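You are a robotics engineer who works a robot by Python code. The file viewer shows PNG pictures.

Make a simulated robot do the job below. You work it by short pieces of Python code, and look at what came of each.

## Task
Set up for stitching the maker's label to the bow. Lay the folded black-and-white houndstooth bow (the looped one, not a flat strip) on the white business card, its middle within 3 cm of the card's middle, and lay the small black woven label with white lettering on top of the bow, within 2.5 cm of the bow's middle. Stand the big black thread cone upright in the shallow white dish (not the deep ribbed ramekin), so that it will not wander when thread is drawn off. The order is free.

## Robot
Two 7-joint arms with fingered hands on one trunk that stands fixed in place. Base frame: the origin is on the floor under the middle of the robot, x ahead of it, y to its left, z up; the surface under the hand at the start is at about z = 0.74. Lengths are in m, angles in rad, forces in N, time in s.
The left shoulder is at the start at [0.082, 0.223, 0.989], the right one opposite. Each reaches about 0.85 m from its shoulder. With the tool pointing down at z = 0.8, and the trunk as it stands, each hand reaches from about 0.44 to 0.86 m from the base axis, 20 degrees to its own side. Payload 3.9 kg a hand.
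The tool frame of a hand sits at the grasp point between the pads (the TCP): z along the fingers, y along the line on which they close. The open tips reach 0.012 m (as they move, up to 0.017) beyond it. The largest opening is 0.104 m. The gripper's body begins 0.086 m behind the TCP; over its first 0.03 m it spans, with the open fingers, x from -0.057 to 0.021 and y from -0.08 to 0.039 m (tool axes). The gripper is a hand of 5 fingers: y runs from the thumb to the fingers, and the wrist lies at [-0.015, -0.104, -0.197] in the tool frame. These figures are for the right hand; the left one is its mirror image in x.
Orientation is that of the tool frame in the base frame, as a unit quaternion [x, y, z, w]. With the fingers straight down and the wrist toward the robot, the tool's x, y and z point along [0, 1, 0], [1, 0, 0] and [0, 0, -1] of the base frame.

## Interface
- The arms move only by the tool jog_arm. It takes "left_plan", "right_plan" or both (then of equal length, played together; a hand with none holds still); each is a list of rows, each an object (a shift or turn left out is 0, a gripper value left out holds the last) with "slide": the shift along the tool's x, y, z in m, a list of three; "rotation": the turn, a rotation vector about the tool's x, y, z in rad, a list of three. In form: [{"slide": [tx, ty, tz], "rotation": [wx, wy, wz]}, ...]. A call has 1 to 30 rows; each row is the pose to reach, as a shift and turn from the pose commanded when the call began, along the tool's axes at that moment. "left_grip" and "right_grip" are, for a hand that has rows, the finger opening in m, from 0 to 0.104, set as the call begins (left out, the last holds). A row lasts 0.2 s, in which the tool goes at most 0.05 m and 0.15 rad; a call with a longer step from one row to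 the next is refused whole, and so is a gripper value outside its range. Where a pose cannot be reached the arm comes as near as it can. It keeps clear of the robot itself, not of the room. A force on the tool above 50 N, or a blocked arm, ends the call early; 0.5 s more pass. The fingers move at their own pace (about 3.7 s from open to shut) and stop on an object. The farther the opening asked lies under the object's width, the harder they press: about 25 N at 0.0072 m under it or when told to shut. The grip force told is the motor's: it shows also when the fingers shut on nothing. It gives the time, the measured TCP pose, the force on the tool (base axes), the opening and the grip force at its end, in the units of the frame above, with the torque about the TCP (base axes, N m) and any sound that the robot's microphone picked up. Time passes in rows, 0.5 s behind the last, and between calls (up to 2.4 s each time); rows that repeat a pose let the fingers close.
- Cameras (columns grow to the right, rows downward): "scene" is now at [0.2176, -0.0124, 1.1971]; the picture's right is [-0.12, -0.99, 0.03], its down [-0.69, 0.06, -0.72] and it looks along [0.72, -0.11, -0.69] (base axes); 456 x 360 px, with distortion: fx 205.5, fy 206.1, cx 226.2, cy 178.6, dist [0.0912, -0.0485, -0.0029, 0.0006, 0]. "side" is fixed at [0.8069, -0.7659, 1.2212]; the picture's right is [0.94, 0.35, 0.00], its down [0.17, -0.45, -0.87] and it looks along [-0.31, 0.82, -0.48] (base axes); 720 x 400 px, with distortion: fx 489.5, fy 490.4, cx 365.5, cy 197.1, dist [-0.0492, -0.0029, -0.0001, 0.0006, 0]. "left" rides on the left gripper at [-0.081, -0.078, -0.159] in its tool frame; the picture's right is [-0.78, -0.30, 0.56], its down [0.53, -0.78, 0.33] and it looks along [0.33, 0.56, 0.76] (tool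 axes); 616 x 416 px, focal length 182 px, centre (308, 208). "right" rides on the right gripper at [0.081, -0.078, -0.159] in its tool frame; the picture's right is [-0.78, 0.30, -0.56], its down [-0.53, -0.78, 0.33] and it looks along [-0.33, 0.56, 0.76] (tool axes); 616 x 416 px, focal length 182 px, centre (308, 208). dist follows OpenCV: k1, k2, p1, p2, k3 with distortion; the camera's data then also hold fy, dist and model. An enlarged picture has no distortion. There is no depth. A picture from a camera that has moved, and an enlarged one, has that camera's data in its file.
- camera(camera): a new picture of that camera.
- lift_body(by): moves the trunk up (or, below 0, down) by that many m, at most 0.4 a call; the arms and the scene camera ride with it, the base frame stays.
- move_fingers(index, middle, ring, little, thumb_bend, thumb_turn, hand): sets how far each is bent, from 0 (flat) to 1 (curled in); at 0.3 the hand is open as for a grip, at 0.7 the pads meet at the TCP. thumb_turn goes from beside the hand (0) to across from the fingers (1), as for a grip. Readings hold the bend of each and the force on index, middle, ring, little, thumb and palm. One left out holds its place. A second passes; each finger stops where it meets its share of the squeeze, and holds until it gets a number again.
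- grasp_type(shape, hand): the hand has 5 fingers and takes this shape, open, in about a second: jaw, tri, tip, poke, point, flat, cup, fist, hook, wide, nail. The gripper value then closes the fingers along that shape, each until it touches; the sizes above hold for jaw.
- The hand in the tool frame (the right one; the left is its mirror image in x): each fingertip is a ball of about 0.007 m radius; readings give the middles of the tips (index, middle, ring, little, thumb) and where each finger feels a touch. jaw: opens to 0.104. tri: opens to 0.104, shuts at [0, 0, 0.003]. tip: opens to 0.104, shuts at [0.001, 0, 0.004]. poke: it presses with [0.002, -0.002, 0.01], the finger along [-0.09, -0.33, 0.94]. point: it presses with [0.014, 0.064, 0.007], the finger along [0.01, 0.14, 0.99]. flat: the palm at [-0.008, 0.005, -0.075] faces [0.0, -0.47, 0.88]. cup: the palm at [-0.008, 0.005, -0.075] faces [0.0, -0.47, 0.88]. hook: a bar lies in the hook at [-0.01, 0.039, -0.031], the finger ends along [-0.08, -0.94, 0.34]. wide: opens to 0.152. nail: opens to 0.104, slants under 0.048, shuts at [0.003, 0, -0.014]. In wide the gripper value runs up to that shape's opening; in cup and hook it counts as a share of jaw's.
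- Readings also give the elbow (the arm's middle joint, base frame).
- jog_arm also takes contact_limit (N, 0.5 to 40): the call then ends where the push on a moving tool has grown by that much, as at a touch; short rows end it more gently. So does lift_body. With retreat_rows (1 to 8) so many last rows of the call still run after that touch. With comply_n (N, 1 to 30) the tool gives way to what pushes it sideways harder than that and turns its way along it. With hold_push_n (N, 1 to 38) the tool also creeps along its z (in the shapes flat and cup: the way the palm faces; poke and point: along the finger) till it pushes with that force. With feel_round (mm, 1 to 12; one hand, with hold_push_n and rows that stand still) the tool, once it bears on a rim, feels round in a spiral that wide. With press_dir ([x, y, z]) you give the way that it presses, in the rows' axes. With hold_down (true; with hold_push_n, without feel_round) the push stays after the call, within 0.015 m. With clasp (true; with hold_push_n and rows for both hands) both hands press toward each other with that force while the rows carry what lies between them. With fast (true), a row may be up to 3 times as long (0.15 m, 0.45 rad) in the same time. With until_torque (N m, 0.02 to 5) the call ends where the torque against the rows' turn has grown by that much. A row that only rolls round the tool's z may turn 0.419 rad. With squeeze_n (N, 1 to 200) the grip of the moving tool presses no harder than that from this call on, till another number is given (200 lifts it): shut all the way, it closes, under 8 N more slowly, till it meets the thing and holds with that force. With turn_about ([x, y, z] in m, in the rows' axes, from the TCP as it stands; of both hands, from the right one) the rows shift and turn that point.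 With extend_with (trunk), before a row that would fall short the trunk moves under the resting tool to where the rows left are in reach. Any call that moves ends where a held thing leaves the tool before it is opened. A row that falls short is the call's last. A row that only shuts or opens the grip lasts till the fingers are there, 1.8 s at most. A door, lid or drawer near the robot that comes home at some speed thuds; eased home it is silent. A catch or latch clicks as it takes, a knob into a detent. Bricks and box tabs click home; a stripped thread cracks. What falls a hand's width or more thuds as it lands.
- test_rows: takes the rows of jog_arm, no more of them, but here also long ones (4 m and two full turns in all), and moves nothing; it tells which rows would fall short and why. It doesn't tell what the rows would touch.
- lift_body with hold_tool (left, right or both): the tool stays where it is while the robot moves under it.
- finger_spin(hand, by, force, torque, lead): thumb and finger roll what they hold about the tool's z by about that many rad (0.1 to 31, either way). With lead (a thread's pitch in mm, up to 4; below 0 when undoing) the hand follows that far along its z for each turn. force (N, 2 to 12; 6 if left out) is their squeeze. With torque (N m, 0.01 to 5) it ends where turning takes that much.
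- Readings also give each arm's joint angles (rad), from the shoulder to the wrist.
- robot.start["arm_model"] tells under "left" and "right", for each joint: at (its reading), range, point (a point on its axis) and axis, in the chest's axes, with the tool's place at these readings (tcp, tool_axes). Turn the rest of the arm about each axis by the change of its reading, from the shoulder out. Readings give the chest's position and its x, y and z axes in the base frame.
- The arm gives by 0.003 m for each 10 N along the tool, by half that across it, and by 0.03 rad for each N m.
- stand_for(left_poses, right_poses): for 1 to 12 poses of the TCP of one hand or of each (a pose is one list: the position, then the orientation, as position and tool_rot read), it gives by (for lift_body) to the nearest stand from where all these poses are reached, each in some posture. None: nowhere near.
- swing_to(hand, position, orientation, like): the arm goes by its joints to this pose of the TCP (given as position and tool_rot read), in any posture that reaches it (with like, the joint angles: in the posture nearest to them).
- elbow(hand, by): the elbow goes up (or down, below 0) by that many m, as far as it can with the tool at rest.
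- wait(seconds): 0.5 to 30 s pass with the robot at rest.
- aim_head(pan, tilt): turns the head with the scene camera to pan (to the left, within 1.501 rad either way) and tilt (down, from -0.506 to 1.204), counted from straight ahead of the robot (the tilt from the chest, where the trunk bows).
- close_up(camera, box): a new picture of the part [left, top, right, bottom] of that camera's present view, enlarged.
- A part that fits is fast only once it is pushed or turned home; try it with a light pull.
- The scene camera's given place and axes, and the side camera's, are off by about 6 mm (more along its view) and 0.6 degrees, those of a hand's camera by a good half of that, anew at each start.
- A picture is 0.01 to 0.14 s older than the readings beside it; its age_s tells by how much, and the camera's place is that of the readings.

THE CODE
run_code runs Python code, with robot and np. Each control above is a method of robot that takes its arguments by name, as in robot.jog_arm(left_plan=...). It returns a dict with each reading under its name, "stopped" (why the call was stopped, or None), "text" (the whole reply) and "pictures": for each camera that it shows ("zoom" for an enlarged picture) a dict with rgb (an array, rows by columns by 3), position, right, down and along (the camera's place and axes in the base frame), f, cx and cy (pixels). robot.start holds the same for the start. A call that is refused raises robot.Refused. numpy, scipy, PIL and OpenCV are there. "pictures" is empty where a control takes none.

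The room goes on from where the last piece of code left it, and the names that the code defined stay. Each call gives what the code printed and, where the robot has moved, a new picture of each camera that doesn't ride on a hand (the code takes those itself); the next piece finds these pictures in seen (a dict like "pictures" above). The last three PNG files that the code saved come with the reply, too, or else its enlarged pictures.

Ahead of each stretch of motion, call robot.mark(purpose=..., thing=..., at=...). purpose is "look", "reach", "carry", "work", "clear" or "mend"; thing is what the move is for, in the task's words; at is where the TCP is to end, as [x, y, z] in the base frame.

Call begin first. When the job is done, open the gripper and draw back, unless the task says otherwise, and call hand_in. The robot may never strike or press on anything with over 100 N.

Request:
begin()

```text
The code runs in /workdir/runs/start0.
time_s: 0.0
left_position: [0.4825, 0.1659, 0.9579]
left_tool_rot: [0.707, 0.707, 0.0, 0.0]
left_force: [-0.2, 0.2, 1.1]
left_wrist_torque: [0.01, -0.01, 0.02]
left_finger_gap: 0.1036
left_finger_force: 0.0
left_shape: jaw
left_bend: [0.3, 0.3, 0.3, 0.3, 0.3, 0.97]
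left_finger forces: [0.0, 0.1, 0.1, 0.0, 0.1, 0.0]
left_fingertips: [[-0.0065, 0.0577, 0.0032], [0.0112, 0.0588, 0.004], [0.0278, 0.0603, 0.0006], [0.0434, 0.0568, -0.0196], [-0.0003, -0.059, 0.0022]]
left_joint angles: [1.726, 0.702, -0.822, 2.133, 1.18, -2.012, 1.129]
left_elbow: [0.3452, 0.4237, 0.9785]
right_position: [0.4546, -0.222, 1.0313]
right_tool_rot: [0.707, 0.707, 0.0, -0.001]
right_force: [0.3, -0.2, -0.2]
right_wrist_torque: [0.02, 0.01, 0.01]
right_finger_gap: 0.1038
right_finger_force: 0.0
right_shape: jaw
right_bend: [0.3, 0.3, 0.3, 0.3, 0.3, 0.97]
right_finger forces: [0.0, 0.1, 0.0, 0.0, 0.1, 0.0]
right_fingertips: [[0.0056, 0.0578, 0.0031], [-0.0106, 0.0592, 0.0043], [-0.0274, 0.0588, 0.0004], [-0.0423, 0.0571, -0.0186], [0.0002, -0.0586, 0.0025]]
right_joint angles: [1.979, 0.871, -0.836, 2.061, -1.702, 2.012, -2.096]
right_elbow: [0.3024, -0.4661, 1.0347]
trunk travel left (down, up): [-0.123, 0.269]
chest position: [0.0452, 0.0007, 0.999]
chest axes: [[0.9668, -0.0001, -0.2556], [0.0002, 1.0, 0.0003], [0.2556, -0.0003, 0.9668]]
head pan, tilt: [-0.126, 0.503]
at 0 s; pictures: scene, side
```

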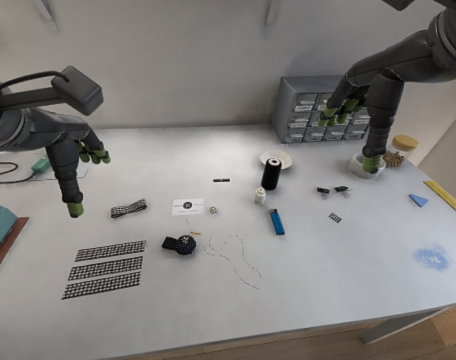

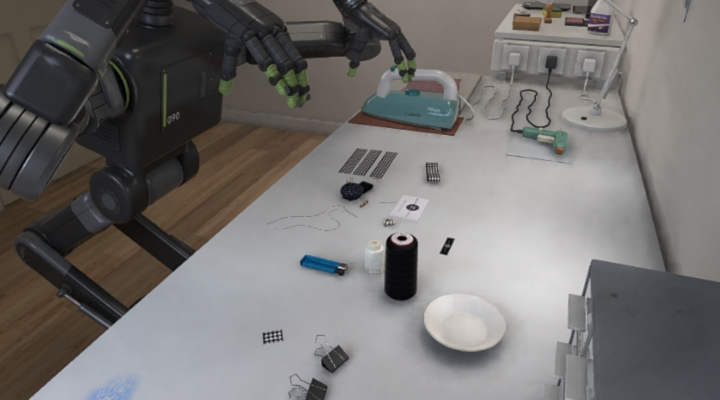

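```python
from PIL import Image
import json
print(robot.start.keys())
for k,v in robot.start['pictures'].items():
    print(k,{a:(b if a!='rgb' else b.shape) for a,b in v.items()})
print(robot.start['arm_model'])
def save(p,name): Image.fromarray(np.asarray(p['rgb']).astype(np.uint8)).save(name)
Z={}
def zoom(cam,box,name):
    r=robot.close_up(camera=cam,box=box); p=r['pictures']['zoom']; Z[name]=p; save(p,name+'.png')
    print(name,{a:(b if a!='rgb' else b.shape) for a,b in p.items()}); return p
zoom('scene',[100,170,240,250],'s1')
zoom('scene',[200,135,310,225],'s2')
zoom('side',[370,150,490,270],'d1')
```

```text
dict_keys(['stopped', 'text', 'time_s', 'left_position', 'left_tool_rot', 'left_force', 'left_wrist_torque', 'left_finger_gap', 'left_finger_force', 'left_shape', 'left_bend', 'left_finger forces', 'left_fingertips', 'left_joint angles', 'left_elbow', 'right_position', 'right_tool_rot', 'right_force', 'right_wrist_torque', 'right_finger_gap', 'right_finger_force', 'right_shape', 'right_bend', 'right_finger forces', 'right_fingertips', 'right_joint angles', 'right_elbow', 'trunk travel left (down, up)', 'chest position', 'chest axes', 'head pan, tilt', 'pictures', 'arm_model'])
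scene {'position': array([ 0.2176, -0.0124,  1.1971]), 'right': array([-0.1222, -0.992 ,  0.032 ]), 'down': array([-0.6863,  0.0612, -0.7248]), 'along': array([ 0.717 , -0.1105, -0.6883]), 'f': 205.5, 'cx': 226.2, 'cy': 178.6, 'fy': 206.1, 'dist': array([ 0.0912, -0.0485, -0.0029,  0.0006,  0.    ]), 'model': 'radial', 'age_s': 0.092, 'rgb': (360, 456, 3)}
right {'position': array([ 0.376 , -0.1407,  1.1904]), 'right': array([ 0.2961, -0.7775,  0.5548]), 'down': array([-0.7777, -0.5334, -0.3325]), 'along': array([ 0.5545, -0.3331, -0.7626]), 'f': 182.1, 'cx': 308.0, 'cy': 208.0, 'age_s': 0.097, 'rgb': (416, 616, 3)}
left {'position': array([0.4067, 0.0866, 1.1161]), 'right': array([-0.2971, -0.776 , -0.5565]), 'down': array([-0.7768,  0.5353, -0.3317]), 'along': array([ 0.5553,  0.3337, -0.7618]), 'f': 182.1, 'cx': 308.0, 'cy': 208.0, 'age_s': 0.073, 'rgb': (416, 616, 3)}
side {'position': array([ 0.8069, -0.7659,  1.2212]), 'right': array([0.9369, 0.3496, 0.    ]), 'down': array([ 0.1695, -0.4542, -0.8746]), 'along': array([-0.3058,  0.8194, -0.4848]), 'f': 489.5, 'cx': 365.5, 'cy': 197.1, 'fy': 490.4, 'dist': array([-0.0492, -0.0029, -0.0001,  0.0006,  0.    ]), 'model': 'radial', 'age_s': 0.097, 'rgb': (400, 720, 3)}
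{'left': {'at': [1.72665, 0.70127, -0.82135, 2.13192, 1.18019, -2.01271, 1.1287], 'range': [[-1.15192, 2.96706], [-0.40143, 2.56563], [-2.56563, 2.56563], [0.03491, 2.51327], [-2.86234, 2.86234], [-2.00713, 2.00713], [-3.00197, 3.00197]], 'point': [[0.0375, 0.1538, 0.0001], [0.0375, 0.2233, 0.0001], [0.1117, 0.2867, 0.0119], [0.2919, 0.4235, 0.0544], [0.299, 0.3494, 0.1195], [0.279, 0.1815, 0.2364], [0.3222, 0.1815, 0.2024]], 'axis': [[-0.0001, -1.0, 0.0003], [-0.1576, 0.0003, 0.9875], [-0.7546, -0.6451, -0.1202], [0.5493, -0.5207, -0.6536], [0.0976, 0.8168, -0.5687], [-0.5582, -0.4281, -0.7107], [-0.7865, 0.0003, 0.6176]], 'slides': [False, False, False, False, False, False, False], 'tcp': [0.4305, 0.1664, 0.0725], 'tool_axes': [[0.0, 1.0, -0.0005], [0.9666, 0.0001, 0.2564], [0.2564, -0.0005, -0.9666]]}, 'right': {'at': [1.9799, 0.87109, -0.83619, 2.06193, -1.7017, 2.01202, -2.09614], 'range': [[-1.15192, 2.96706], [-0.40143, 2.56563], [-2.56563, 2.56563], [0.03491, 2.51327], [-2.86234, 2.86234], [-2.00713, 2.00713], [-3.00197, 3.00197]], 'point': [[0.0375, -0.1533, 0.0002], [0.0375, -0.2228, 0.0002], [0.0955, -0.298, 0.0256], [0.2359, -0.4638, 0.1015], [0.2432, -0.3971, 0.174], [0.2318, -0.2362, 0.3016], [0.275, -0.2362, 0.2676]], 'axis': [[-0.0001, -1.0, 0.0003], [0.4, -0.0003, -0.9165], [0.5902, -0.765, 0.2578], [-0.7668, -0.4315, 0.4752], [-0.0559, 0.7824, 0.6203], [-0.5338, 0.5016, -0.6808], [0.7868, -0.0004, -0.6172]], 'slides': [False, False, False, False, False, False, False], 'tcp': [0.3834, -0.2213, 0.1378], 'tool_axes': [[0.0003, 1.0, -0.0002], [0.9664, -0.0003, 0.2569], [0.2569, -0.0003, -0.9664]]}}
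s1 {'position': array([ 0.2176, -0.0124,  1.1971]), 'right': array([-0.1222, -0.992 ,  0.032 ]), 'down': array([-0.6863,  0.0612, -0.7248]), 'along': array([ 0.717 , -0.1105, -0.6883]), 'f': 684.6, 'cx': 409.8, 'cy': 76.2, 'age_s': 0.092, 'rgb': (360, 456, 3)}
s2 {'position': array([ 0.2176, -0.0124,  1.1971]), 'right': array([-0.1222, -0.992 ,  0.032 ]), 'down': array([-0.6863,  0.0612, -0.7248]), 'along': array([ 0.717 , -0.1105, -0.6883]), 'f': 827.9, 'cx': 114.2, 'cy': 173.9, 'age_s': 0.092, 'rgb': (360, 456, 3)}
d1 {'position': array([ 0.8069, -0.7659,  1.2212]), 'right': array([0.9369, 0.3496, 0.    ]), 'down': array([ 0.1695, -0.4542, -0.8746]), 'along': array([-0.3058,  0.8194, -0.4848]), 'f': 1622.1, 'cx': 145.4, 'cy': 156.3, 'age_s': 0.097, 'rgb': (399, 720, 3)}
at 0 s; pictures: s1.png, s2.png, d1.png
```

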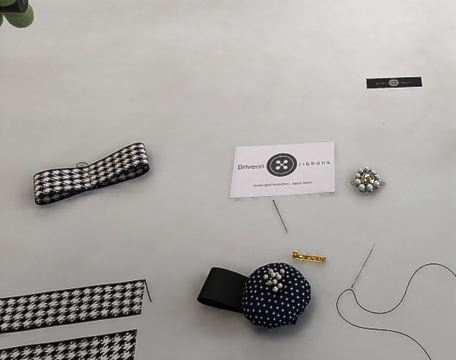

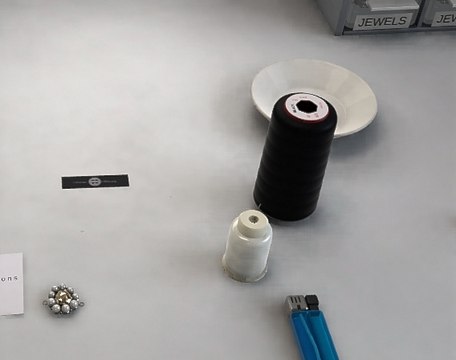

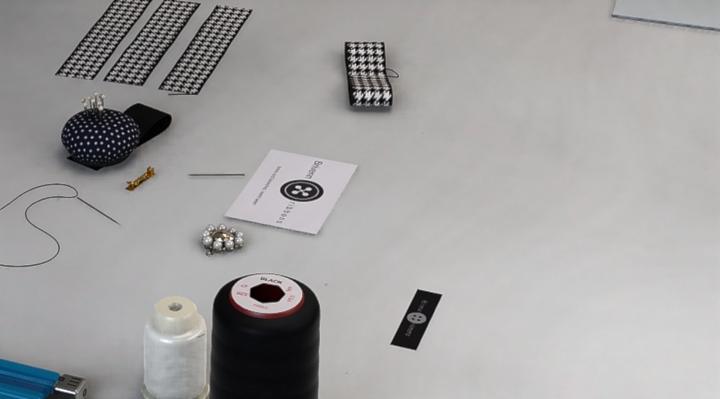

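```python
zoom('scene',[104,185,154,230],'s_bow')
zoom('side',[403,155,463,190],'d_bow')
zoom('side',[417,228,477,263],'d_lab')
```

```text
s_bow {'position': array([ 0.2176, -0.0124,  1.1971]), 'right': array([-0.1222, -0.992 ,  0.032 ]), 'down': array([-0.6863,  0.0612, -0.7248]), 'along': array([ 0.717 , -0.1105, -0.6883]), 'f': 1668.7, 'cx': 1001.7, 'cy': -52.0, 'age_s': 0.092, 'rgb': (360, 456, 3)}
d_bow {'position': array([ 0.8069, -0.7659,  1.2212]), 'right': array([0.9369, 0.3496, 0.    ]), 'down': array([ 0.1695, -0.4542, -0.8746]), 'along': array([-0.3058,  0.8194, -0.4848]), 'f': 5569.4, 'cx': -409.3, 'cy': 479.0, 'age_s': 0.097, 'rgb': (399, 720, 3)}
d_lab {'position': array([ 0.8069, -0.7659,  1.2212]), 'right': array([0.9369, 0.3496, 0.    ]), 'down': array([ 0.1695, -0.4542, -0.8746]), 'along': array([-0.3058,  0.8194, -0.4848]), 'f': 5555.7, 'cx': -567.0, 'cy': -350.7, 'age_s': 0.097, 'rgb': (399, 720, 3)}
at 0 s; pictures: s_bow.png, d_bow.png, d_lab.png
```

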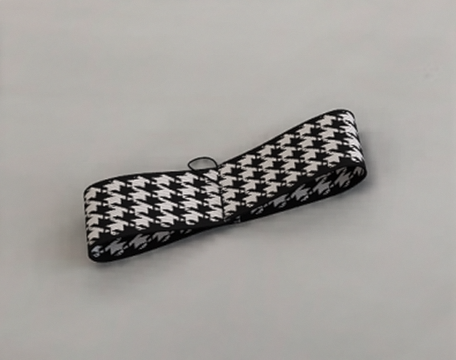

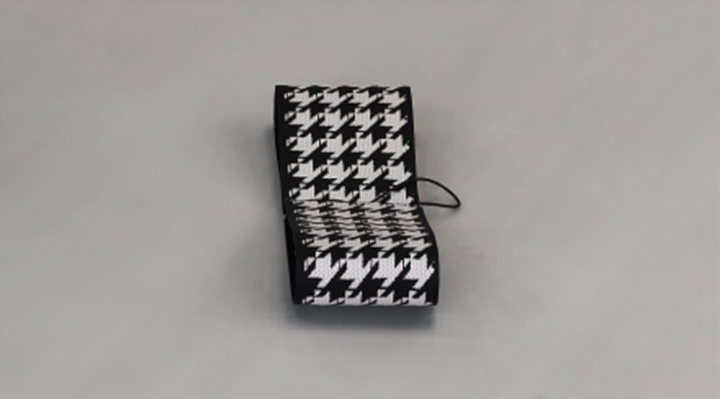

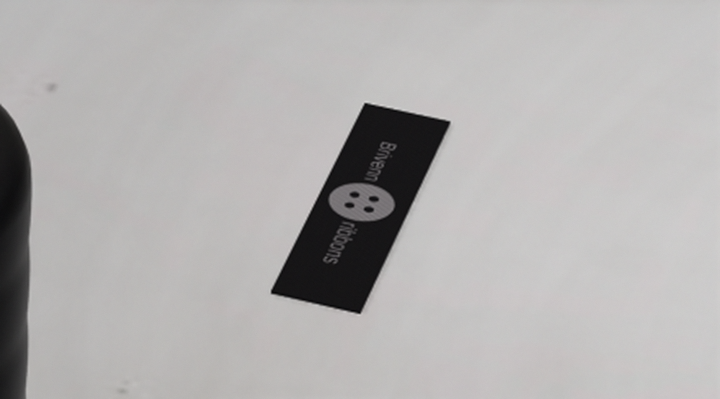

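```python
zoom('scene',[200,163,245,198],'s_lab')
zoom('side',[345,220,525,360],'d_cone')
zoom('scene',[245,145,305,210],'s_cone')
```

```text
s_lab {'position': array([ 0.2176, -0.0124,  1.1971]), 'right': array([-0.1222, -0.992 ,  0.032 ]), 'down': array([-0.6863,  0.0612, -0.7248]), 'along': array([ 0.717 , -0.1105, -0.6883]), 'f': 2083.6, 'cx': 265.6, 'cy': 160.2, 'age_s': 0.092, 'rgb': (360, 456, 3)}
d_cone {'position': array([ 0.8069, -0.7659,  1.2212]), 'right': array([0.9369, 0.3496, 0.    ]), 'down': array([ 0.1695, -0.4542, -0.8746]), 'along': array([-0.3058,  0.8194, -0.4848]), 'f': 1378.8, 'cx': 162.0, 'cy': -64.5, 'age_s': 0.097, 'rgb': (399, 720, 3)}
s_cone {'position': array([ 0.2176, -0.0124,  1.1971]), 'right': array([-0.1222, -0.992 ,  0.032 ]), 'down': array([-0.6863,  0.0612, -0.7248]), 'along': array([ 0.717 , -0.1105, -0.6883]), 'f': 1144.1, 'cx': -40.8, 'cy': 185.7, 'age_s': 0.092, 'rgb': (360, 456, 3)}
at 0 s; pictures: s_lab.png, d_cone.png, s_cone.png
```

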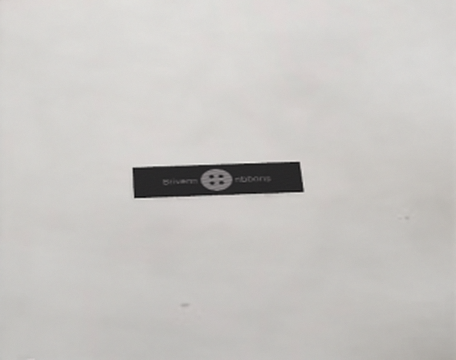

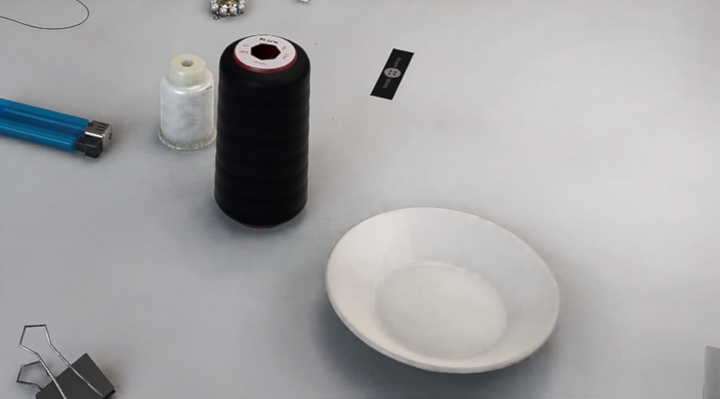

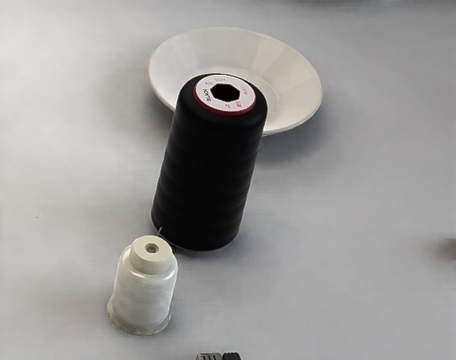

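```python
save(robot.start['pictures']['left'],'l0.png');save(robot.start['pictures']['right'],'r0.png')
zoom('scene',[330,120,456,220],'s_ram')
```

```text
s_ram {'position': array([ 0.2176, -0.0124,  1.1971]), 'right': array([-0.1222, -0.992 ,  0.032 ]), 'down': array([-0.6863,  0.0612, -0.7248]), 'along': array([ 0.717 , -0.1105, -0.6883]), 'f': 759.1, 'cx': -366.7, 'cy': 209.5, 'age_s': 0.092, 'rgb': (360, 456, 3)}
at 0 s; pictures: l0.png, r0.png, s_ram.png
```

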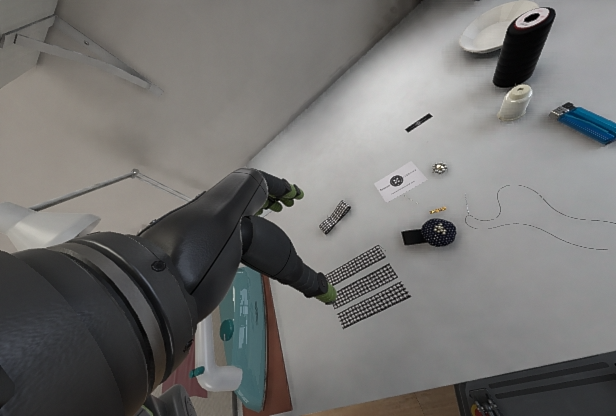

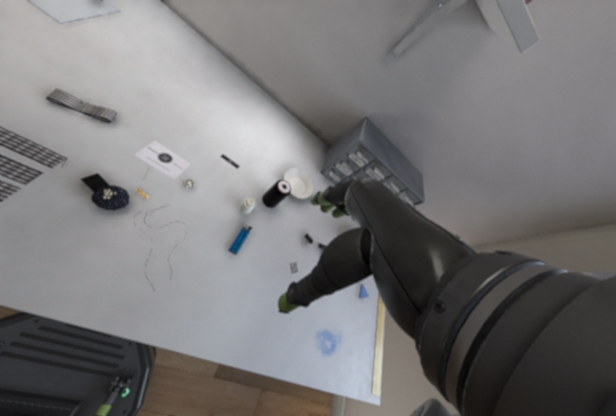

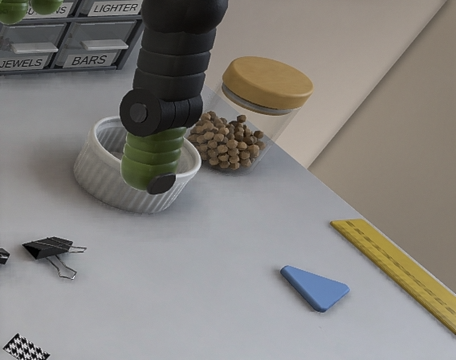

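```python
zoom('left',[305,100,455,245],'l1')
zoom('left',[440,0,590,130],'l2')
zoom('right',[205,135,325,225],'r1')
```

```text
l1 {'position': array([0.4067, 0.0866, 1.1161]), 'right': array([-0.2971, -0.776 , -0.5565]), 'down': array([-0.7768,  0.5353, -0.3317]), 'along': array([ 0.5553,  0.3337, -0.7618]), 'f': 522.5, 'cx': 101.4, 'cy': 309.8, 'age_s': 0.073, 'rgb': (416, 616, 3)}
l2 {'position': array([0.4067, 0.0866, 1.1161]), 'right': array([-0.2971, -0.776 , -0.5565]), 'down': array([-0.7768,  0.5353, -0.3317]), 'along': array([ 0.5553,  0.3337, -0.7618]), 'f': 582.8, 'cx': -354.4, 'cy': 665.6, 'age_s': 0.073, 'rgb': (416, 616, 3)}
r1 {'position': array([ 0.376 , -0.1407,  1.1904]), 'right': array([ 0.2961, -0.7775,  0.5548]), 'down': array([-0.7777, -0.5334, -0.3325]), 'along': array([ 0.5545, -0.3331, -0.7626]), 'f': 841.8, 'cx': 506.8, 'cy': 337.4, 'age_s': 0.097, 'rgb': (416, 616, 3)}
at 0 s; pictures: l1.png, l2.png, r1.png
```

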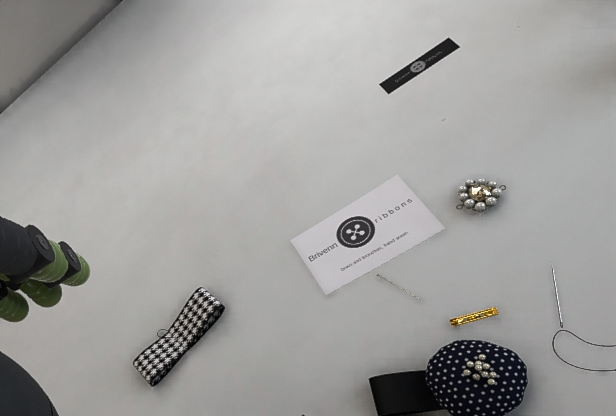

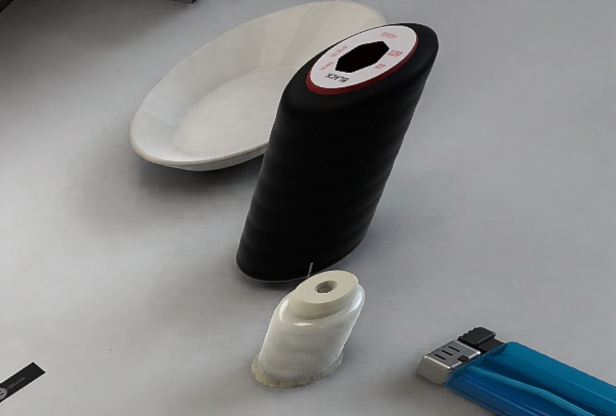

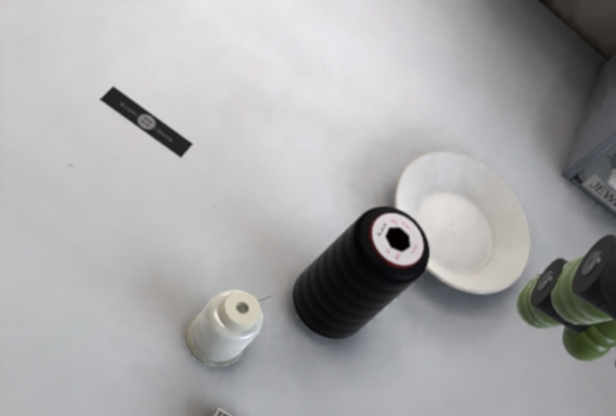

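```python
np.set_printoptions(precision=4,suppress=True,linewidth=150)
def ray(p,u,v):
    if isinstance(p,str): p=Z[p]
    d=p['along']+p['right']*(u-p['cx'])/p['f']+p['down']*(v-p['cy'])/p['f']
    return np.array(p['position']),d/np.linalg.norm(d)
def onz(p,u,v,z):
    o,d=ray(p,u,v); return o+d*(z-o[2])/d[2]
def tri(obs):
    A=np.zeros((3,3));b=np.zeros(3);rs=[ray(*o) for o in obs]
    for o,d in rs:
        M=np.eye(3)-np.outer(d,d);A+=M;b+=M@o
    x=np.linalg.solve(A,b)
    return x,np.array([np.linalg.norm(np.cross(x-o,d)) for o,d in rs])
def proj(p,X):
    if isinstance(p,str): p=Z[p]
    d=np.asarray(X)-p['position'];z=d@p['along']
    return np.stack([p['cx']+p['f']*(d@p['right'])/z,p['cy']+p['f']*(d@p['down'])/z],-1)
OBS={'label':[('s_lab',217,180),('d_lab',361.5,202),('l1',418,67),('r1',147,122)],
'cardlogo':[('s1',282,163),('d1',301,191),('l1',356,232)],
'conetop':[('s_cone',225,93),('d_cone',265,52),('l2',362,56),('r1',398,238)],
'spooltop':[('s_cone',151,248),('d_cone',187,62),('l2',326,287),('r1',242,308)],
'card_nl':[('s1',229.5,197.5),('d1',272,149.5),('l1',326,295)],
'card_fl':[('s1',234,146),('d1',358,165),('l1',290.5,239.5)],
'card_fr':[('s1',334.5,141.5),('d1',316.5,234.5),('l1',398,174.5)],
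'card_nr':[('s1',335,191.5),('d1',224.5,216.5),('l1',445,228)],
'lab_nl':[('s_lab',134,198),('d_lab',365,103),('l1',388,94),('r1',100,99)],
'lab_fl':[('s_lab',133.5,168),('d_lab',450.5,121.5),('l1',379,84),('r1',113,86)],
'lab_fr':[('s_lab',300,162),('d_lab',360.5,313),('l1',450,38),('r1',193,144)],
'lab_nr':[('s_lab',304,191.5),('d_lab',271,293),('l1',459.5,47),('r1',181,157)],
}
for k,o in OBS.items():
    x,e=tri(o);print(k,x,e)
    print('    ',[onz(*a,0.74)[:2] for a in o])
```

```text
label [ 0.6937 -0.069   0.7376] [0.0038 0.0045 0.0067 0.0073]
     [array([ 0.6861, -0.0694]), array([ 0.6955, -0.0652]), array([ 0.6998, -0.0667]), array([ 0.6847, -0.0739])]
cardlogo [0.6041 0.0381 0.7391] [0.0052 0.0018 0.004 ]
     [array([0.5972, 0.0355]), array([0.604, 0.04 ]), array([0.6079, 0.0391])]
conetop [ 0.6541 -0.2137  0.8358] [0.0028 0.0027 0.0068 0.0064]
     [array([ 0.7644, -0.2666]), array([ 0.6161, -0.0707]), array([ 0.7498, -0.3173]), array([ 0.7205, -0.2368])]
spooltop [ 0.5961 -0.1678  0.7863] [0.0028 0.0036 0.0067 0.007 ]
     [array([ 0.6347, -0.1854]), array([ 0.5742, -0.0982]), array([ 0.6309, -0.2027]), array([ 0.6137, -0.1747])]
card_nl [0.5733 0.0801 0.7388] [0.006  0.0024 0.0042]
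     [array([0.5653, 0.0771]), array([0.5735, 0.0828]), array([0.5772, 0.0809])]
card_fl [0.6279 0.0788 0.7397] [0.0058 0.002  0.0043]
     [array([0.6201, 0.0769]), array([0.6279, 0.0823]), array([0.6328, 0.0788])]
card_fr [ 0.6252 -0.0073  0.7394] [0.0062 0.0024 0.0043]
     [array([ 0.617 , -0.0097]), array([ 0.6254, -0.004 ]), array([ 0.6296, -0.0065])]
card_nr [ 0.5708 -0.0055  0.7387] [0.006  0.0021 0.0046]
     [array([ 0.5629, -0.0078]), array([ 0.5708, -0.0034]), array([ 0.575 , -0.0044])]
lab_nl [ 0.6887 -0.0422  0.7375] [0.0042 0.0045 0.0071 0.0073]
     [array([ 0.6804, -0.0428]), array([ 0.6903, -0.0384]), array([ 0.6951, -0.04  ]), array([ 0.6798, -0.0476])]
lab_fl [ 0.7019 -0.0429  0.7376] [0.004  0.0047 0.007  0.0075]
     [array([ 0.6939, -0.0436]), array([ 0.7038, -0.0388]), array([ 0.7083, -0.0409]), array([ 0.6924, -0.048 ])]
lab_fr [ 0.6994 -0.0965  0.7374] [0.0034 0.0045 0.0063 0.0071]
     [array([ 0.692 , -0.0966]), array([ 0.7014, -0.0934]), array([ 0.7047, -0.0945]), array([ 0.6901, -0.1007])]
lab_nr [ 0.6864 -0.0957  0.7374] [0.0039 0.004  0.0071 0.0069]
     [array([ 0.6785, -0.0961]), array([ 0.688 , -0.0931]), array([ 0.6927, -0.0934]), array([ 0.6775, -0.0999])]
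at 0 s; pictures: none, as the robot has not moved
```

```python
from scipy.spatial.transform import Rotation as Rot
from PIL import ImageDraw
S=robot.start
def pose(r,h): return np.array(r[h+'_position']),Rot.from_quat(r[h+'_tool_rot']).as_matrix()
def tips(r,h):
    p,R=pose(r,h); return p+np.array(r[h+'_fingertips'])@R.T
def zoomat(cam,X,w,name,ref=None,quiet=True):
    p=ref if ref is not None else S['pictures'][cam]
    d=np.asarray(X)-p['position'];z=d@p['along'];x=d@p['right']/z;y=d@p['down']/z
    if 'dist' in p:
        r2=x*x+y*y;k=1+p['dist'][0]*r2+p['dist'][1]*r2*r2;x*=k;y*=k
    u=p['cx']+p['f']*x;v=p['cy']+p['f']*y
    H,W=p['rgb'].shape[:2];h=w*H/W
    u=np.clip(u,w/2,W-w/2);v=np.clip(v,h/2,H-h/2)
    r=robot.close_up(camera=cam,box=[float(u-w/2),float(v-h/2),float(u+w/2),float(v+h/2)]);q=r['pictures']['zoom'];Z[name]=q;q['cam']=cam
    return q
def overlay(p,pts,rad=None,sc=1,col='red'):
    im=Image.fromarray(np.asarray(p['rgb']).astype(np.uint8));im=im.resize((int(im.width*sc),int(im.height*sc)),Image.BICUBIC);dr=ImageDraw.Draw(im)
    for X in pts:
        u,v=proj(p,X)*sc
        if rad:
            rr=rad*p['f']/((X-p['position'])@p['along'])*sc;dr.ellipse([u-rr,v-rr,u+rr,v+rr],outline=col)
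        dr.ellipse([u-1,v-1,u+1,v+1],fill=col)
    return im
def sph(p,X,rad,n=40):
    d=X-p['position'];d=d/np.linalg.norm(d);a=np.cross(d,[0,0,1.]);a/=np.linalg.norm(a);b=np.cross(d,a)
    t=np.linspace(0,2*np.pi,n,endpoint=False);return X+rad*(np.outer(np.cos(t),a)+np.outer(np.sin(t),b))
def grid(ims,name,nc=2):
    w=max(i.width for i in ims);h=max(i.height for i in ims);nr=-(-len(ims)//nc)
    G=Image.new('RGB',(w*nc,h*nr))
    for k,i in enumerate(ims):G.paste(i,((k%nc)*w,(k//nc)*h))
    G.save(name)
for cam,w in (('scene',60),('side',90)):
    ims=[]
    for h in ('left','right'):
        T=tips(S,h)
        for nm,X in (('th',T[4]),('fi',T[1])):
            q=zoomat(cam,X,w,f'{cam}_{h}_{nm}');ims.append(overlay(q,np.vstack([T]+[sph(q,t,0.007) for t in T])))
    grid(ims,f'cal_{cam}.png')
ims=[]
for h in ('left','right'):
    T=tips(S,h)
    for nm,X in (('th',T[4]),('fi',T[1])):
        q=zoomat(h,X,100,f'{h}_{h}_{nm}');ims.append(overlay(q,np.vstack([T]+[sph(q,t,0.007) for t in T])))
grid(ims,'cal_hand.png')
```

```text
at 0 s; pictures: cal_scene.png, cal_side.png, cal_hand.png
```

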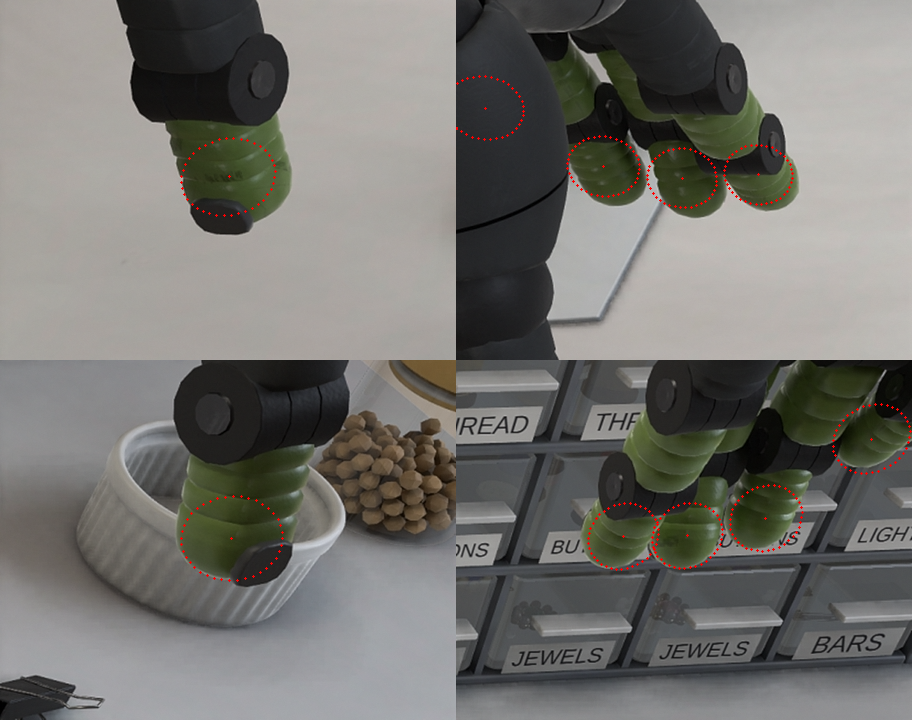

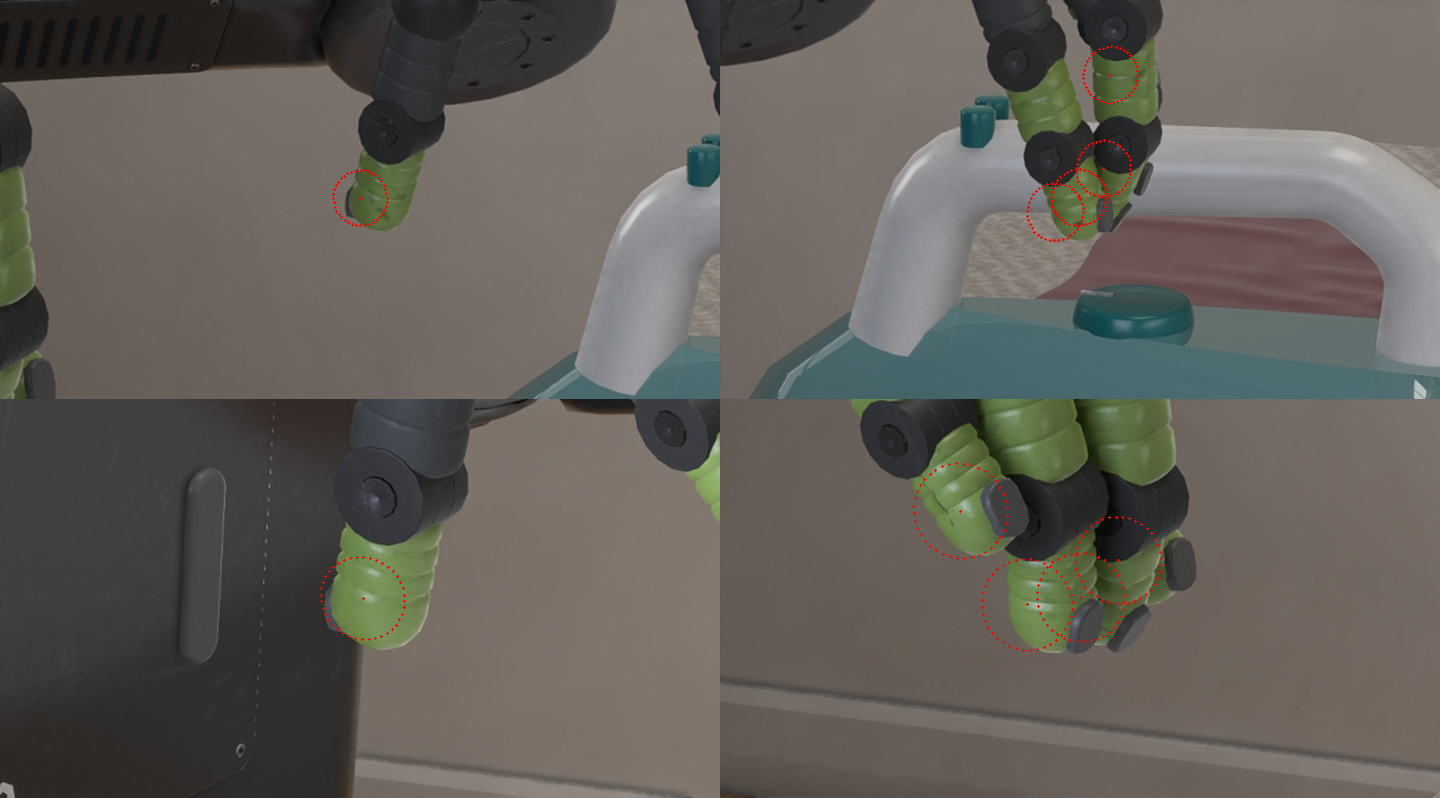

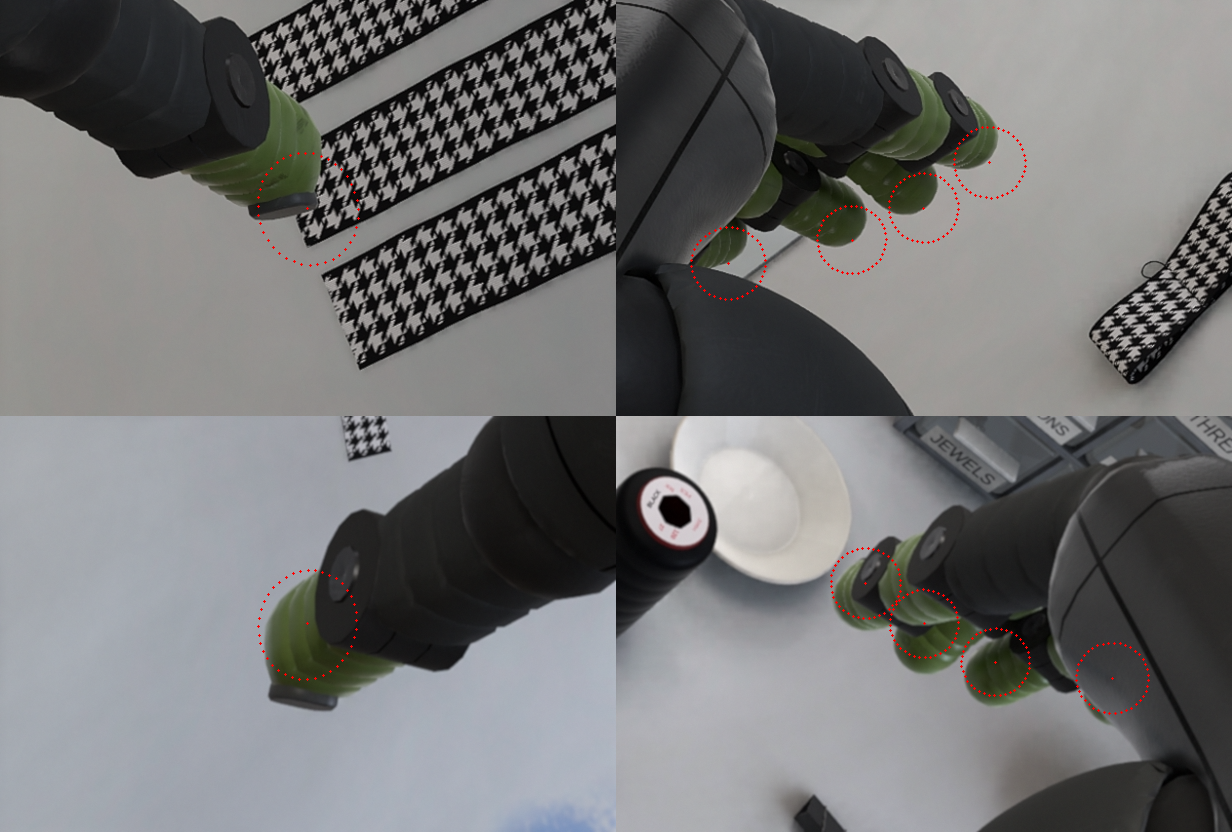

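```python
from scipy.optimize import least_squares
for n in Z:
    if 'cam' not in Z[n]: Z[n]['cam']={'s':'scene','d':'side','l':'left','r':'right'}[n[0]]
CAMS=['scene','side','left','right']
CAL={c:np.zeros(6) for c in CAMS}
def corr(p,cal=None):
    if isinstance(p,str):p=Z[p]
    c=(cal or CAL)[p['cam']];M=np.stack([p['right'],p['down'],p['along']],1);M2=M@Rot.from_rotvec(c[3:]).as_matrix()
    q=dict(p);q['position']=p['position']+M@c[:3];q['right'],q['down'],q['along']=M2.T;return q
TL,TR=tips(S,'left'),tips(S,'right')
KN=[('scene_left_th',240,180,TL[4]),('scene_left_fi',309,180,TL[0]),('scene_left_fi',232,186,TL[1]),('scene_left_fi',154,174,TL[2]),
('scene_right_th',234,177,TR[4]),('scene_right_fi',163,177,TR[0]),('scene_right_fi',232,177,TR[1]),('scene_right_fi',309,158,TR[2]),
('side_left_th',382,205,TL[4]),('side_left_fi',357,214,TL[0]),('side_right_th',385,207,TR[4]),('side_right_fi',332,212,TR[2]),('side_right_fi',261,116,TR[3]),
('left_left_th',275,160,TL[4]),('left_left_fi',349,138,TL[0]),('left_left_fi',290,183,TL[1]),('left_left_fi',219,215,TL[2]),
('right_right_th',313,239,TR[4]),('right_right_fi',249,182,TR[0]),('right_right_fi',309,226,TR[1]),('right_right_fi',380,259,TR[2])]
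HP={'thcap':[('scene_left_th',261,77,'left'),('left_left_th',240,80,'left'),('side_left_th',385,130,'left'),('scene_right_th',214,53,'right'),('right_right_th',343,157,'right')],
'dip':[('scene_left_fi',318,146,'left'),('side_left_fi',329,160,'left'),('left_left_fi',342,101,'left'),('scene_right_fi',157,127,'right'),('right_right_fi',256,151,'right')],
'pip':[('scene_left_fi',278,77,'left'),('side_left_fi',295,61,'left'),('left_left_fi',277,73,'left'),('scene_right_fi',206,32,'right'),('right_right_fi',318,125,'right')]}
FLAT={k for k in OBS if k.startswith(('lab','card'))}
TZ=[0.74,0.004]
def BA(show=True):
    global CAL,PT
    keys=list(OBS);hk=list(HP)
    x0=np.concatenate([CAL[c] for c in CAMS]+[tri(OBS[k])[0] for k in keys]+[np.zeros(3) for k in hk]+[[0.74]])
    def ang(q,X,u,v):
        o,d=ray(q,u,v);w=X-o;L=np.linalg.norm(w);e=w-d*(w@d);return e,L
    def res(x,pr=False):
        cal={c:x[6*i:6*i+6] for i,c in enumerate(CAMS)};r=[];C={}
        def cq(n):
            if n not in C:C[n]=corr(n,cal)
            return C[n]
        for c in CAMS:
            s=1 if c in('scene','side') else .6
            r+=list(cal[c][:3]/(np.array([.004,.004,.007])*s))+list(cal[c][3:]/(.007*s))
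        for i,k in enumerate(keys):
            X=x[24+3*i:27+3*i];es=[]
            for n,u,v in OBS[k]:
                e,L=ang(cq(n),X,u,v);r+=list(e/(0.0002+0.0006*L));es.append(np.linalg.norm(e))
            if k in FLAT:r.append((X[2]-x[-1]-0.0007)/0.0004)
            if pr:print(k,X,np.round(np.array(es)*1000,1))
        for n,u,v,X in KN:
            e,L=ang(cq(n),X,u,v);r+=list(e/0.0013)
        for i,k in enumerate(hk):
            t=x[24+3*len(keys)+3*i:][:3];es=[]
            for n,u,v,h in HP[k]:
                p,R=pose(S,h);X=p+R@(t*([-1,1,1] if h=='left' else 1))
                e,L=ang(cq(n),X,u,v);r+=list(e/0.0007);es.append(np.linalg.norm(e))
            if pr:print(k,t,np.round(np.array(es)*1000,1))
        r.append((x[-1]-TZ[0])/TZ[1])
        return np.array(r)
    s=least_squares(res,x0,x_scale=0.001)
    CAL={c:s.x[6*i:6*i+6] for i,c in enumerate(CAMS)};PT={k:s.x[24+3*i:27+3*i] for i,k in enumerate(keys)}
    if show: res(s.x,True);print(CAL,'table',s.x[-1],'cost',s.cost)
BA()
q=zoomat('left',[0.61,0.195,0.75],70,'l_bow');q2=zoomat('right',[0.61,0.195,0.75],110,'r_bow')
grid([overlay(Z[n],[],sc=1.3) for n in('l_bow','r_bow','s_bow','d_bow')],'bow.png')
```

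```text
label [ 0.6897 -0.0687  0.7407] [0.1 0.2 0.2 0.2]
cardlogo [0.5988 0.0368 0.7409] [0.9 0.4 0.4]
conetop [ 0.6501 -0.2127  0.8379] [0.1 0.5 0.3 0.3]
spooltop [ 0.5923 -0.1668  0.7887] [0.2 0.1 0.1 0.2]
card_nl [0.568  0.0786 0.7408] [0.  0.4 0.1]
card_fl [0.6229 0.0771 0.741 ] [1.1 0.6 0.8]
card_fr [ 0.6199 -0.0084  0.7409] [0.2 0.6 0.1]
card_nr [ 0.5655 -0.0064  0.7408] [0.3 0.3 0.2]
lab_nl [ 0.6847 -0.042   0.7407] [0.5 0.1 0.3 0.3]
lab_fl [ 0.6978 -0.0428  0.7407] [0.2 0.4 0.2 0.3]
lab_fr [ 0.6951 -0.0961  0.7406] [0.2 0.7 0.5 0.2]
lab_nr [ 0.6823 -0.0952  0.7406] [0.5 0.4 0.3 0.2]
thcap [ 0.0105 -0.0525 -0.0188] [0.4 0.3 0.2 0.3 0.2]
dip [ 0.0146  0.0532 -0.0114] [0.6 0.2 0.4 0.3 0.3]
pip [ 0.0169  0.0446 -0.0358] [0.3 0.4 0.5 0.6 0.3]
{'scene': array([-0.0002,  0.0017, -0.0012,  0.0067, -0.0012,  0.0046]), 'side': array([-0.0014, -0.0005,  0.0011,  0.0001, -0.0049,  0.006 ]), 'left': array([ 0.0046,  0.0048, -0.0046, -0.0011,  0.0008,  0.0026]), 'right': array([-0.0003, -0.0027, -0.0019,  0.0047, -0.0016,  0.004 ])} table 0.7400479273360266 cost 24.935050566197106
at 0 s; pictures: bow.png
```

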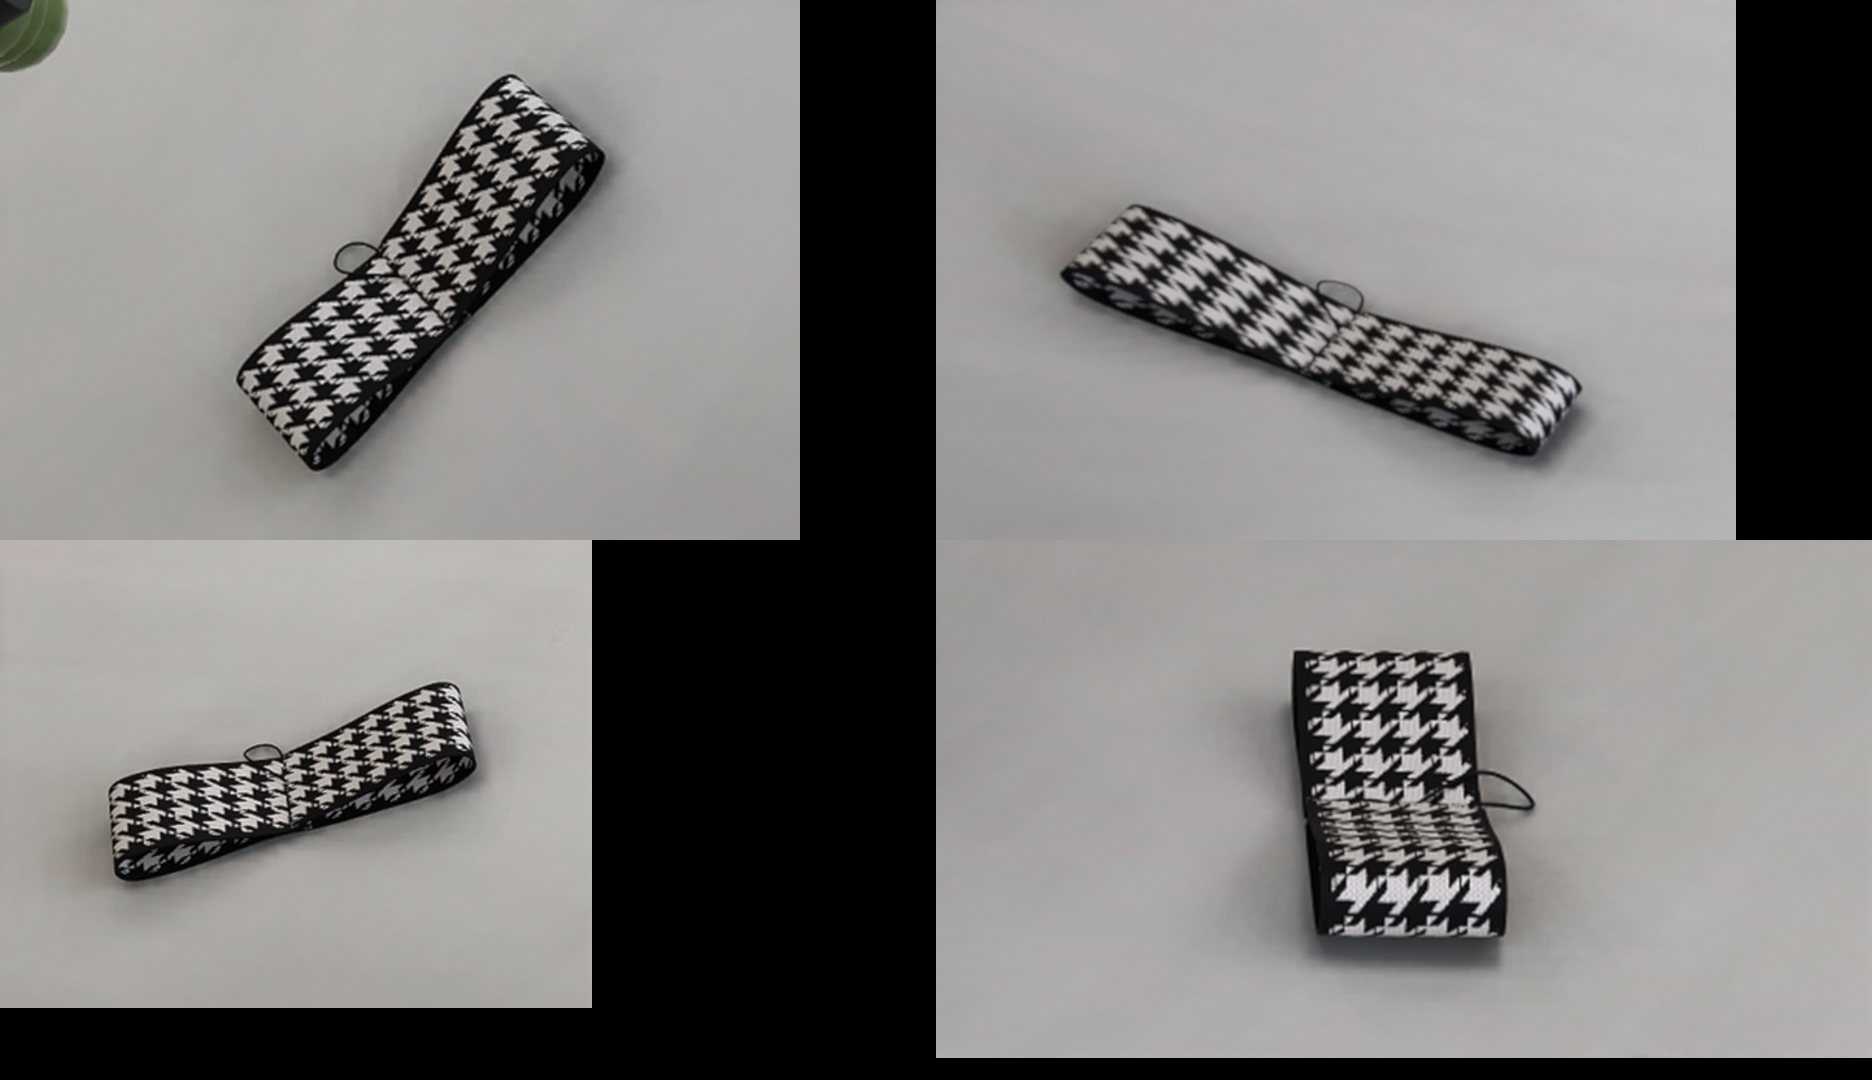

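```python
def ctri(obs): return tri([(corr(n),u,v) for n,u,v in obs])
s=1.3
a,e=ctri([('l_bow',455/s,330/s),('r_bow',372/s,372/s),('s_bow',291/s,286/s),('d_bow',369/s,260/s)]);print(a,e)
b,e=ctri([('l_bow',375/s,255/s),('r_bow',425/s,309/s),('s_bow',284/s,217/s),('d_bow',543/s,263/s)]);print(b,e)
bowc=(a+b)/2;n=b-a;n[2]=0;print(bowc,np.linalg.norm(n),np.degrees(np.arctan2(n[1],n[0])));n/=np.linalg.norm(n);t=np.array([-n[1],n[0],0])
def onplane(p,u,v,X,n):
    o,d=ray(p,u,v);return o+d*((X-o)@n)/(d@n)
for nm,pts in (('s_bow',[(113,325),(116,338),(127,341),(125,312),(180,300),(240,294),(340,262),(400,230),(450,213),(470,213),(476,224),(468,238),(440,250)]),('l_bow',[(308,462),(318,470),(330,425),(380,382),(500,260),(550,185),(590,146),(605,156),(595,180)])):
    print(nm,[np.round([1000*(onplane(corr(nm),u/s,v/s,a,n)-a)@t,1000*(onplane(corr(nm),u/s,v/s,a,n)[2]-0.74)],1).tolist() for u,v in pts])
# dish
rim={'d_cone':[(326,275),(340,240),(375,215),(425,207),(480,218),(530,248),(559,295),(548,335),(510,362),(460,371),(400,358),(350,325)],
's_cone':[(149,68),(160,43),(190,29),(225,27),(270,36),(305,60),(322,92),(312,115),(280,129),(160,98)],
'r1':[(397,195),(410,164),(440,152),(480,163),(515,195),(530,240),(520,277),(485,293),(445,282)]}
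def fitcirc(rim,x0,z=None):
    def res(x):
        return [np.linalg.norm(onz(corr(n),u,v,x[2] if z is None else z)[:2]-x[:2])-x[3] for n,P in rim.items() for u,v in P]
    s=least_squares(res,x0);return s.x,np.abs(s.fun).max()
dish,e=fitcirc(rim,[.78,-.27,.76,.06]);print('dish',dish,e)
fl={'d_cone':[(375,298),(390,271),(430,262),(475,273),(502,298),(505,328),(480,353),(440,357),(395,335)],'r1':[(418,215),(440,192),(470,200),(492,230),(488,262),(465,272)]}
print('floor',fitcirc(fl,[.78,-.27,.745,.03]))
def circ(c,r,n=60):
    t=np.linspace(0,2*np.pi,n,endpoint=False);return np.array(c)+r*np.stack([np.cos(t),np.sin(t),0*t],1)
c=PT['conetop']
P=np.vstack([circ([c[0],c[1],0.748],0.0255),circ([c[0],c[1],0.829],0.023),circ(dish[:3],dish[3]),circ([*PT['spooltop'][:2],0.741],0.018)])
grid([overlay(corr(n),P,sc=1.2) for n in('d_cone','s_cone','r1','l2')],'cone.png')
```

```text
[0.5872 0.1892 0.744 ] [0.0008 0.0011 0.0005 0.0002]
[0.6117 0.1972 0.7436] [0.0007 0.0009 0.0009 0.0004]
[0.5994 0.1932 0.7438] 0.025742874050358373 18.098087158491442
s_bow [[40.8, 9.5], [41.6, 4.6], [39.8, 2.3], [37.0, 12.7], [24.8, 11.0], [12.0, 6.6], [-12.3, 7.1], [-28.3, 12.0], [-40.9, 12.6], [-45.5, 10.4], [-45.9, 5.6], [-42.9, 1.4], [-35.5, 0.1]]
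l_bow [[39.5, 10.8], [40.2, 5.7], [30.3, 14.1], [17.4, 10.8], [-16.8, 7.8], [-34.6, 12.8], [-45.5, 11.4], [-46.0, 4.4], [-41.1, 1.0]]
dish [ 0.7539 -0.2646  0.764   0.0536] 0.0014172062847057562
floor (array([ 0.7543, -0.2653,  0.7492,  0.031 ]), np.float64(0.0018009866788260935))
at 0 s; pictures: cone.png
```

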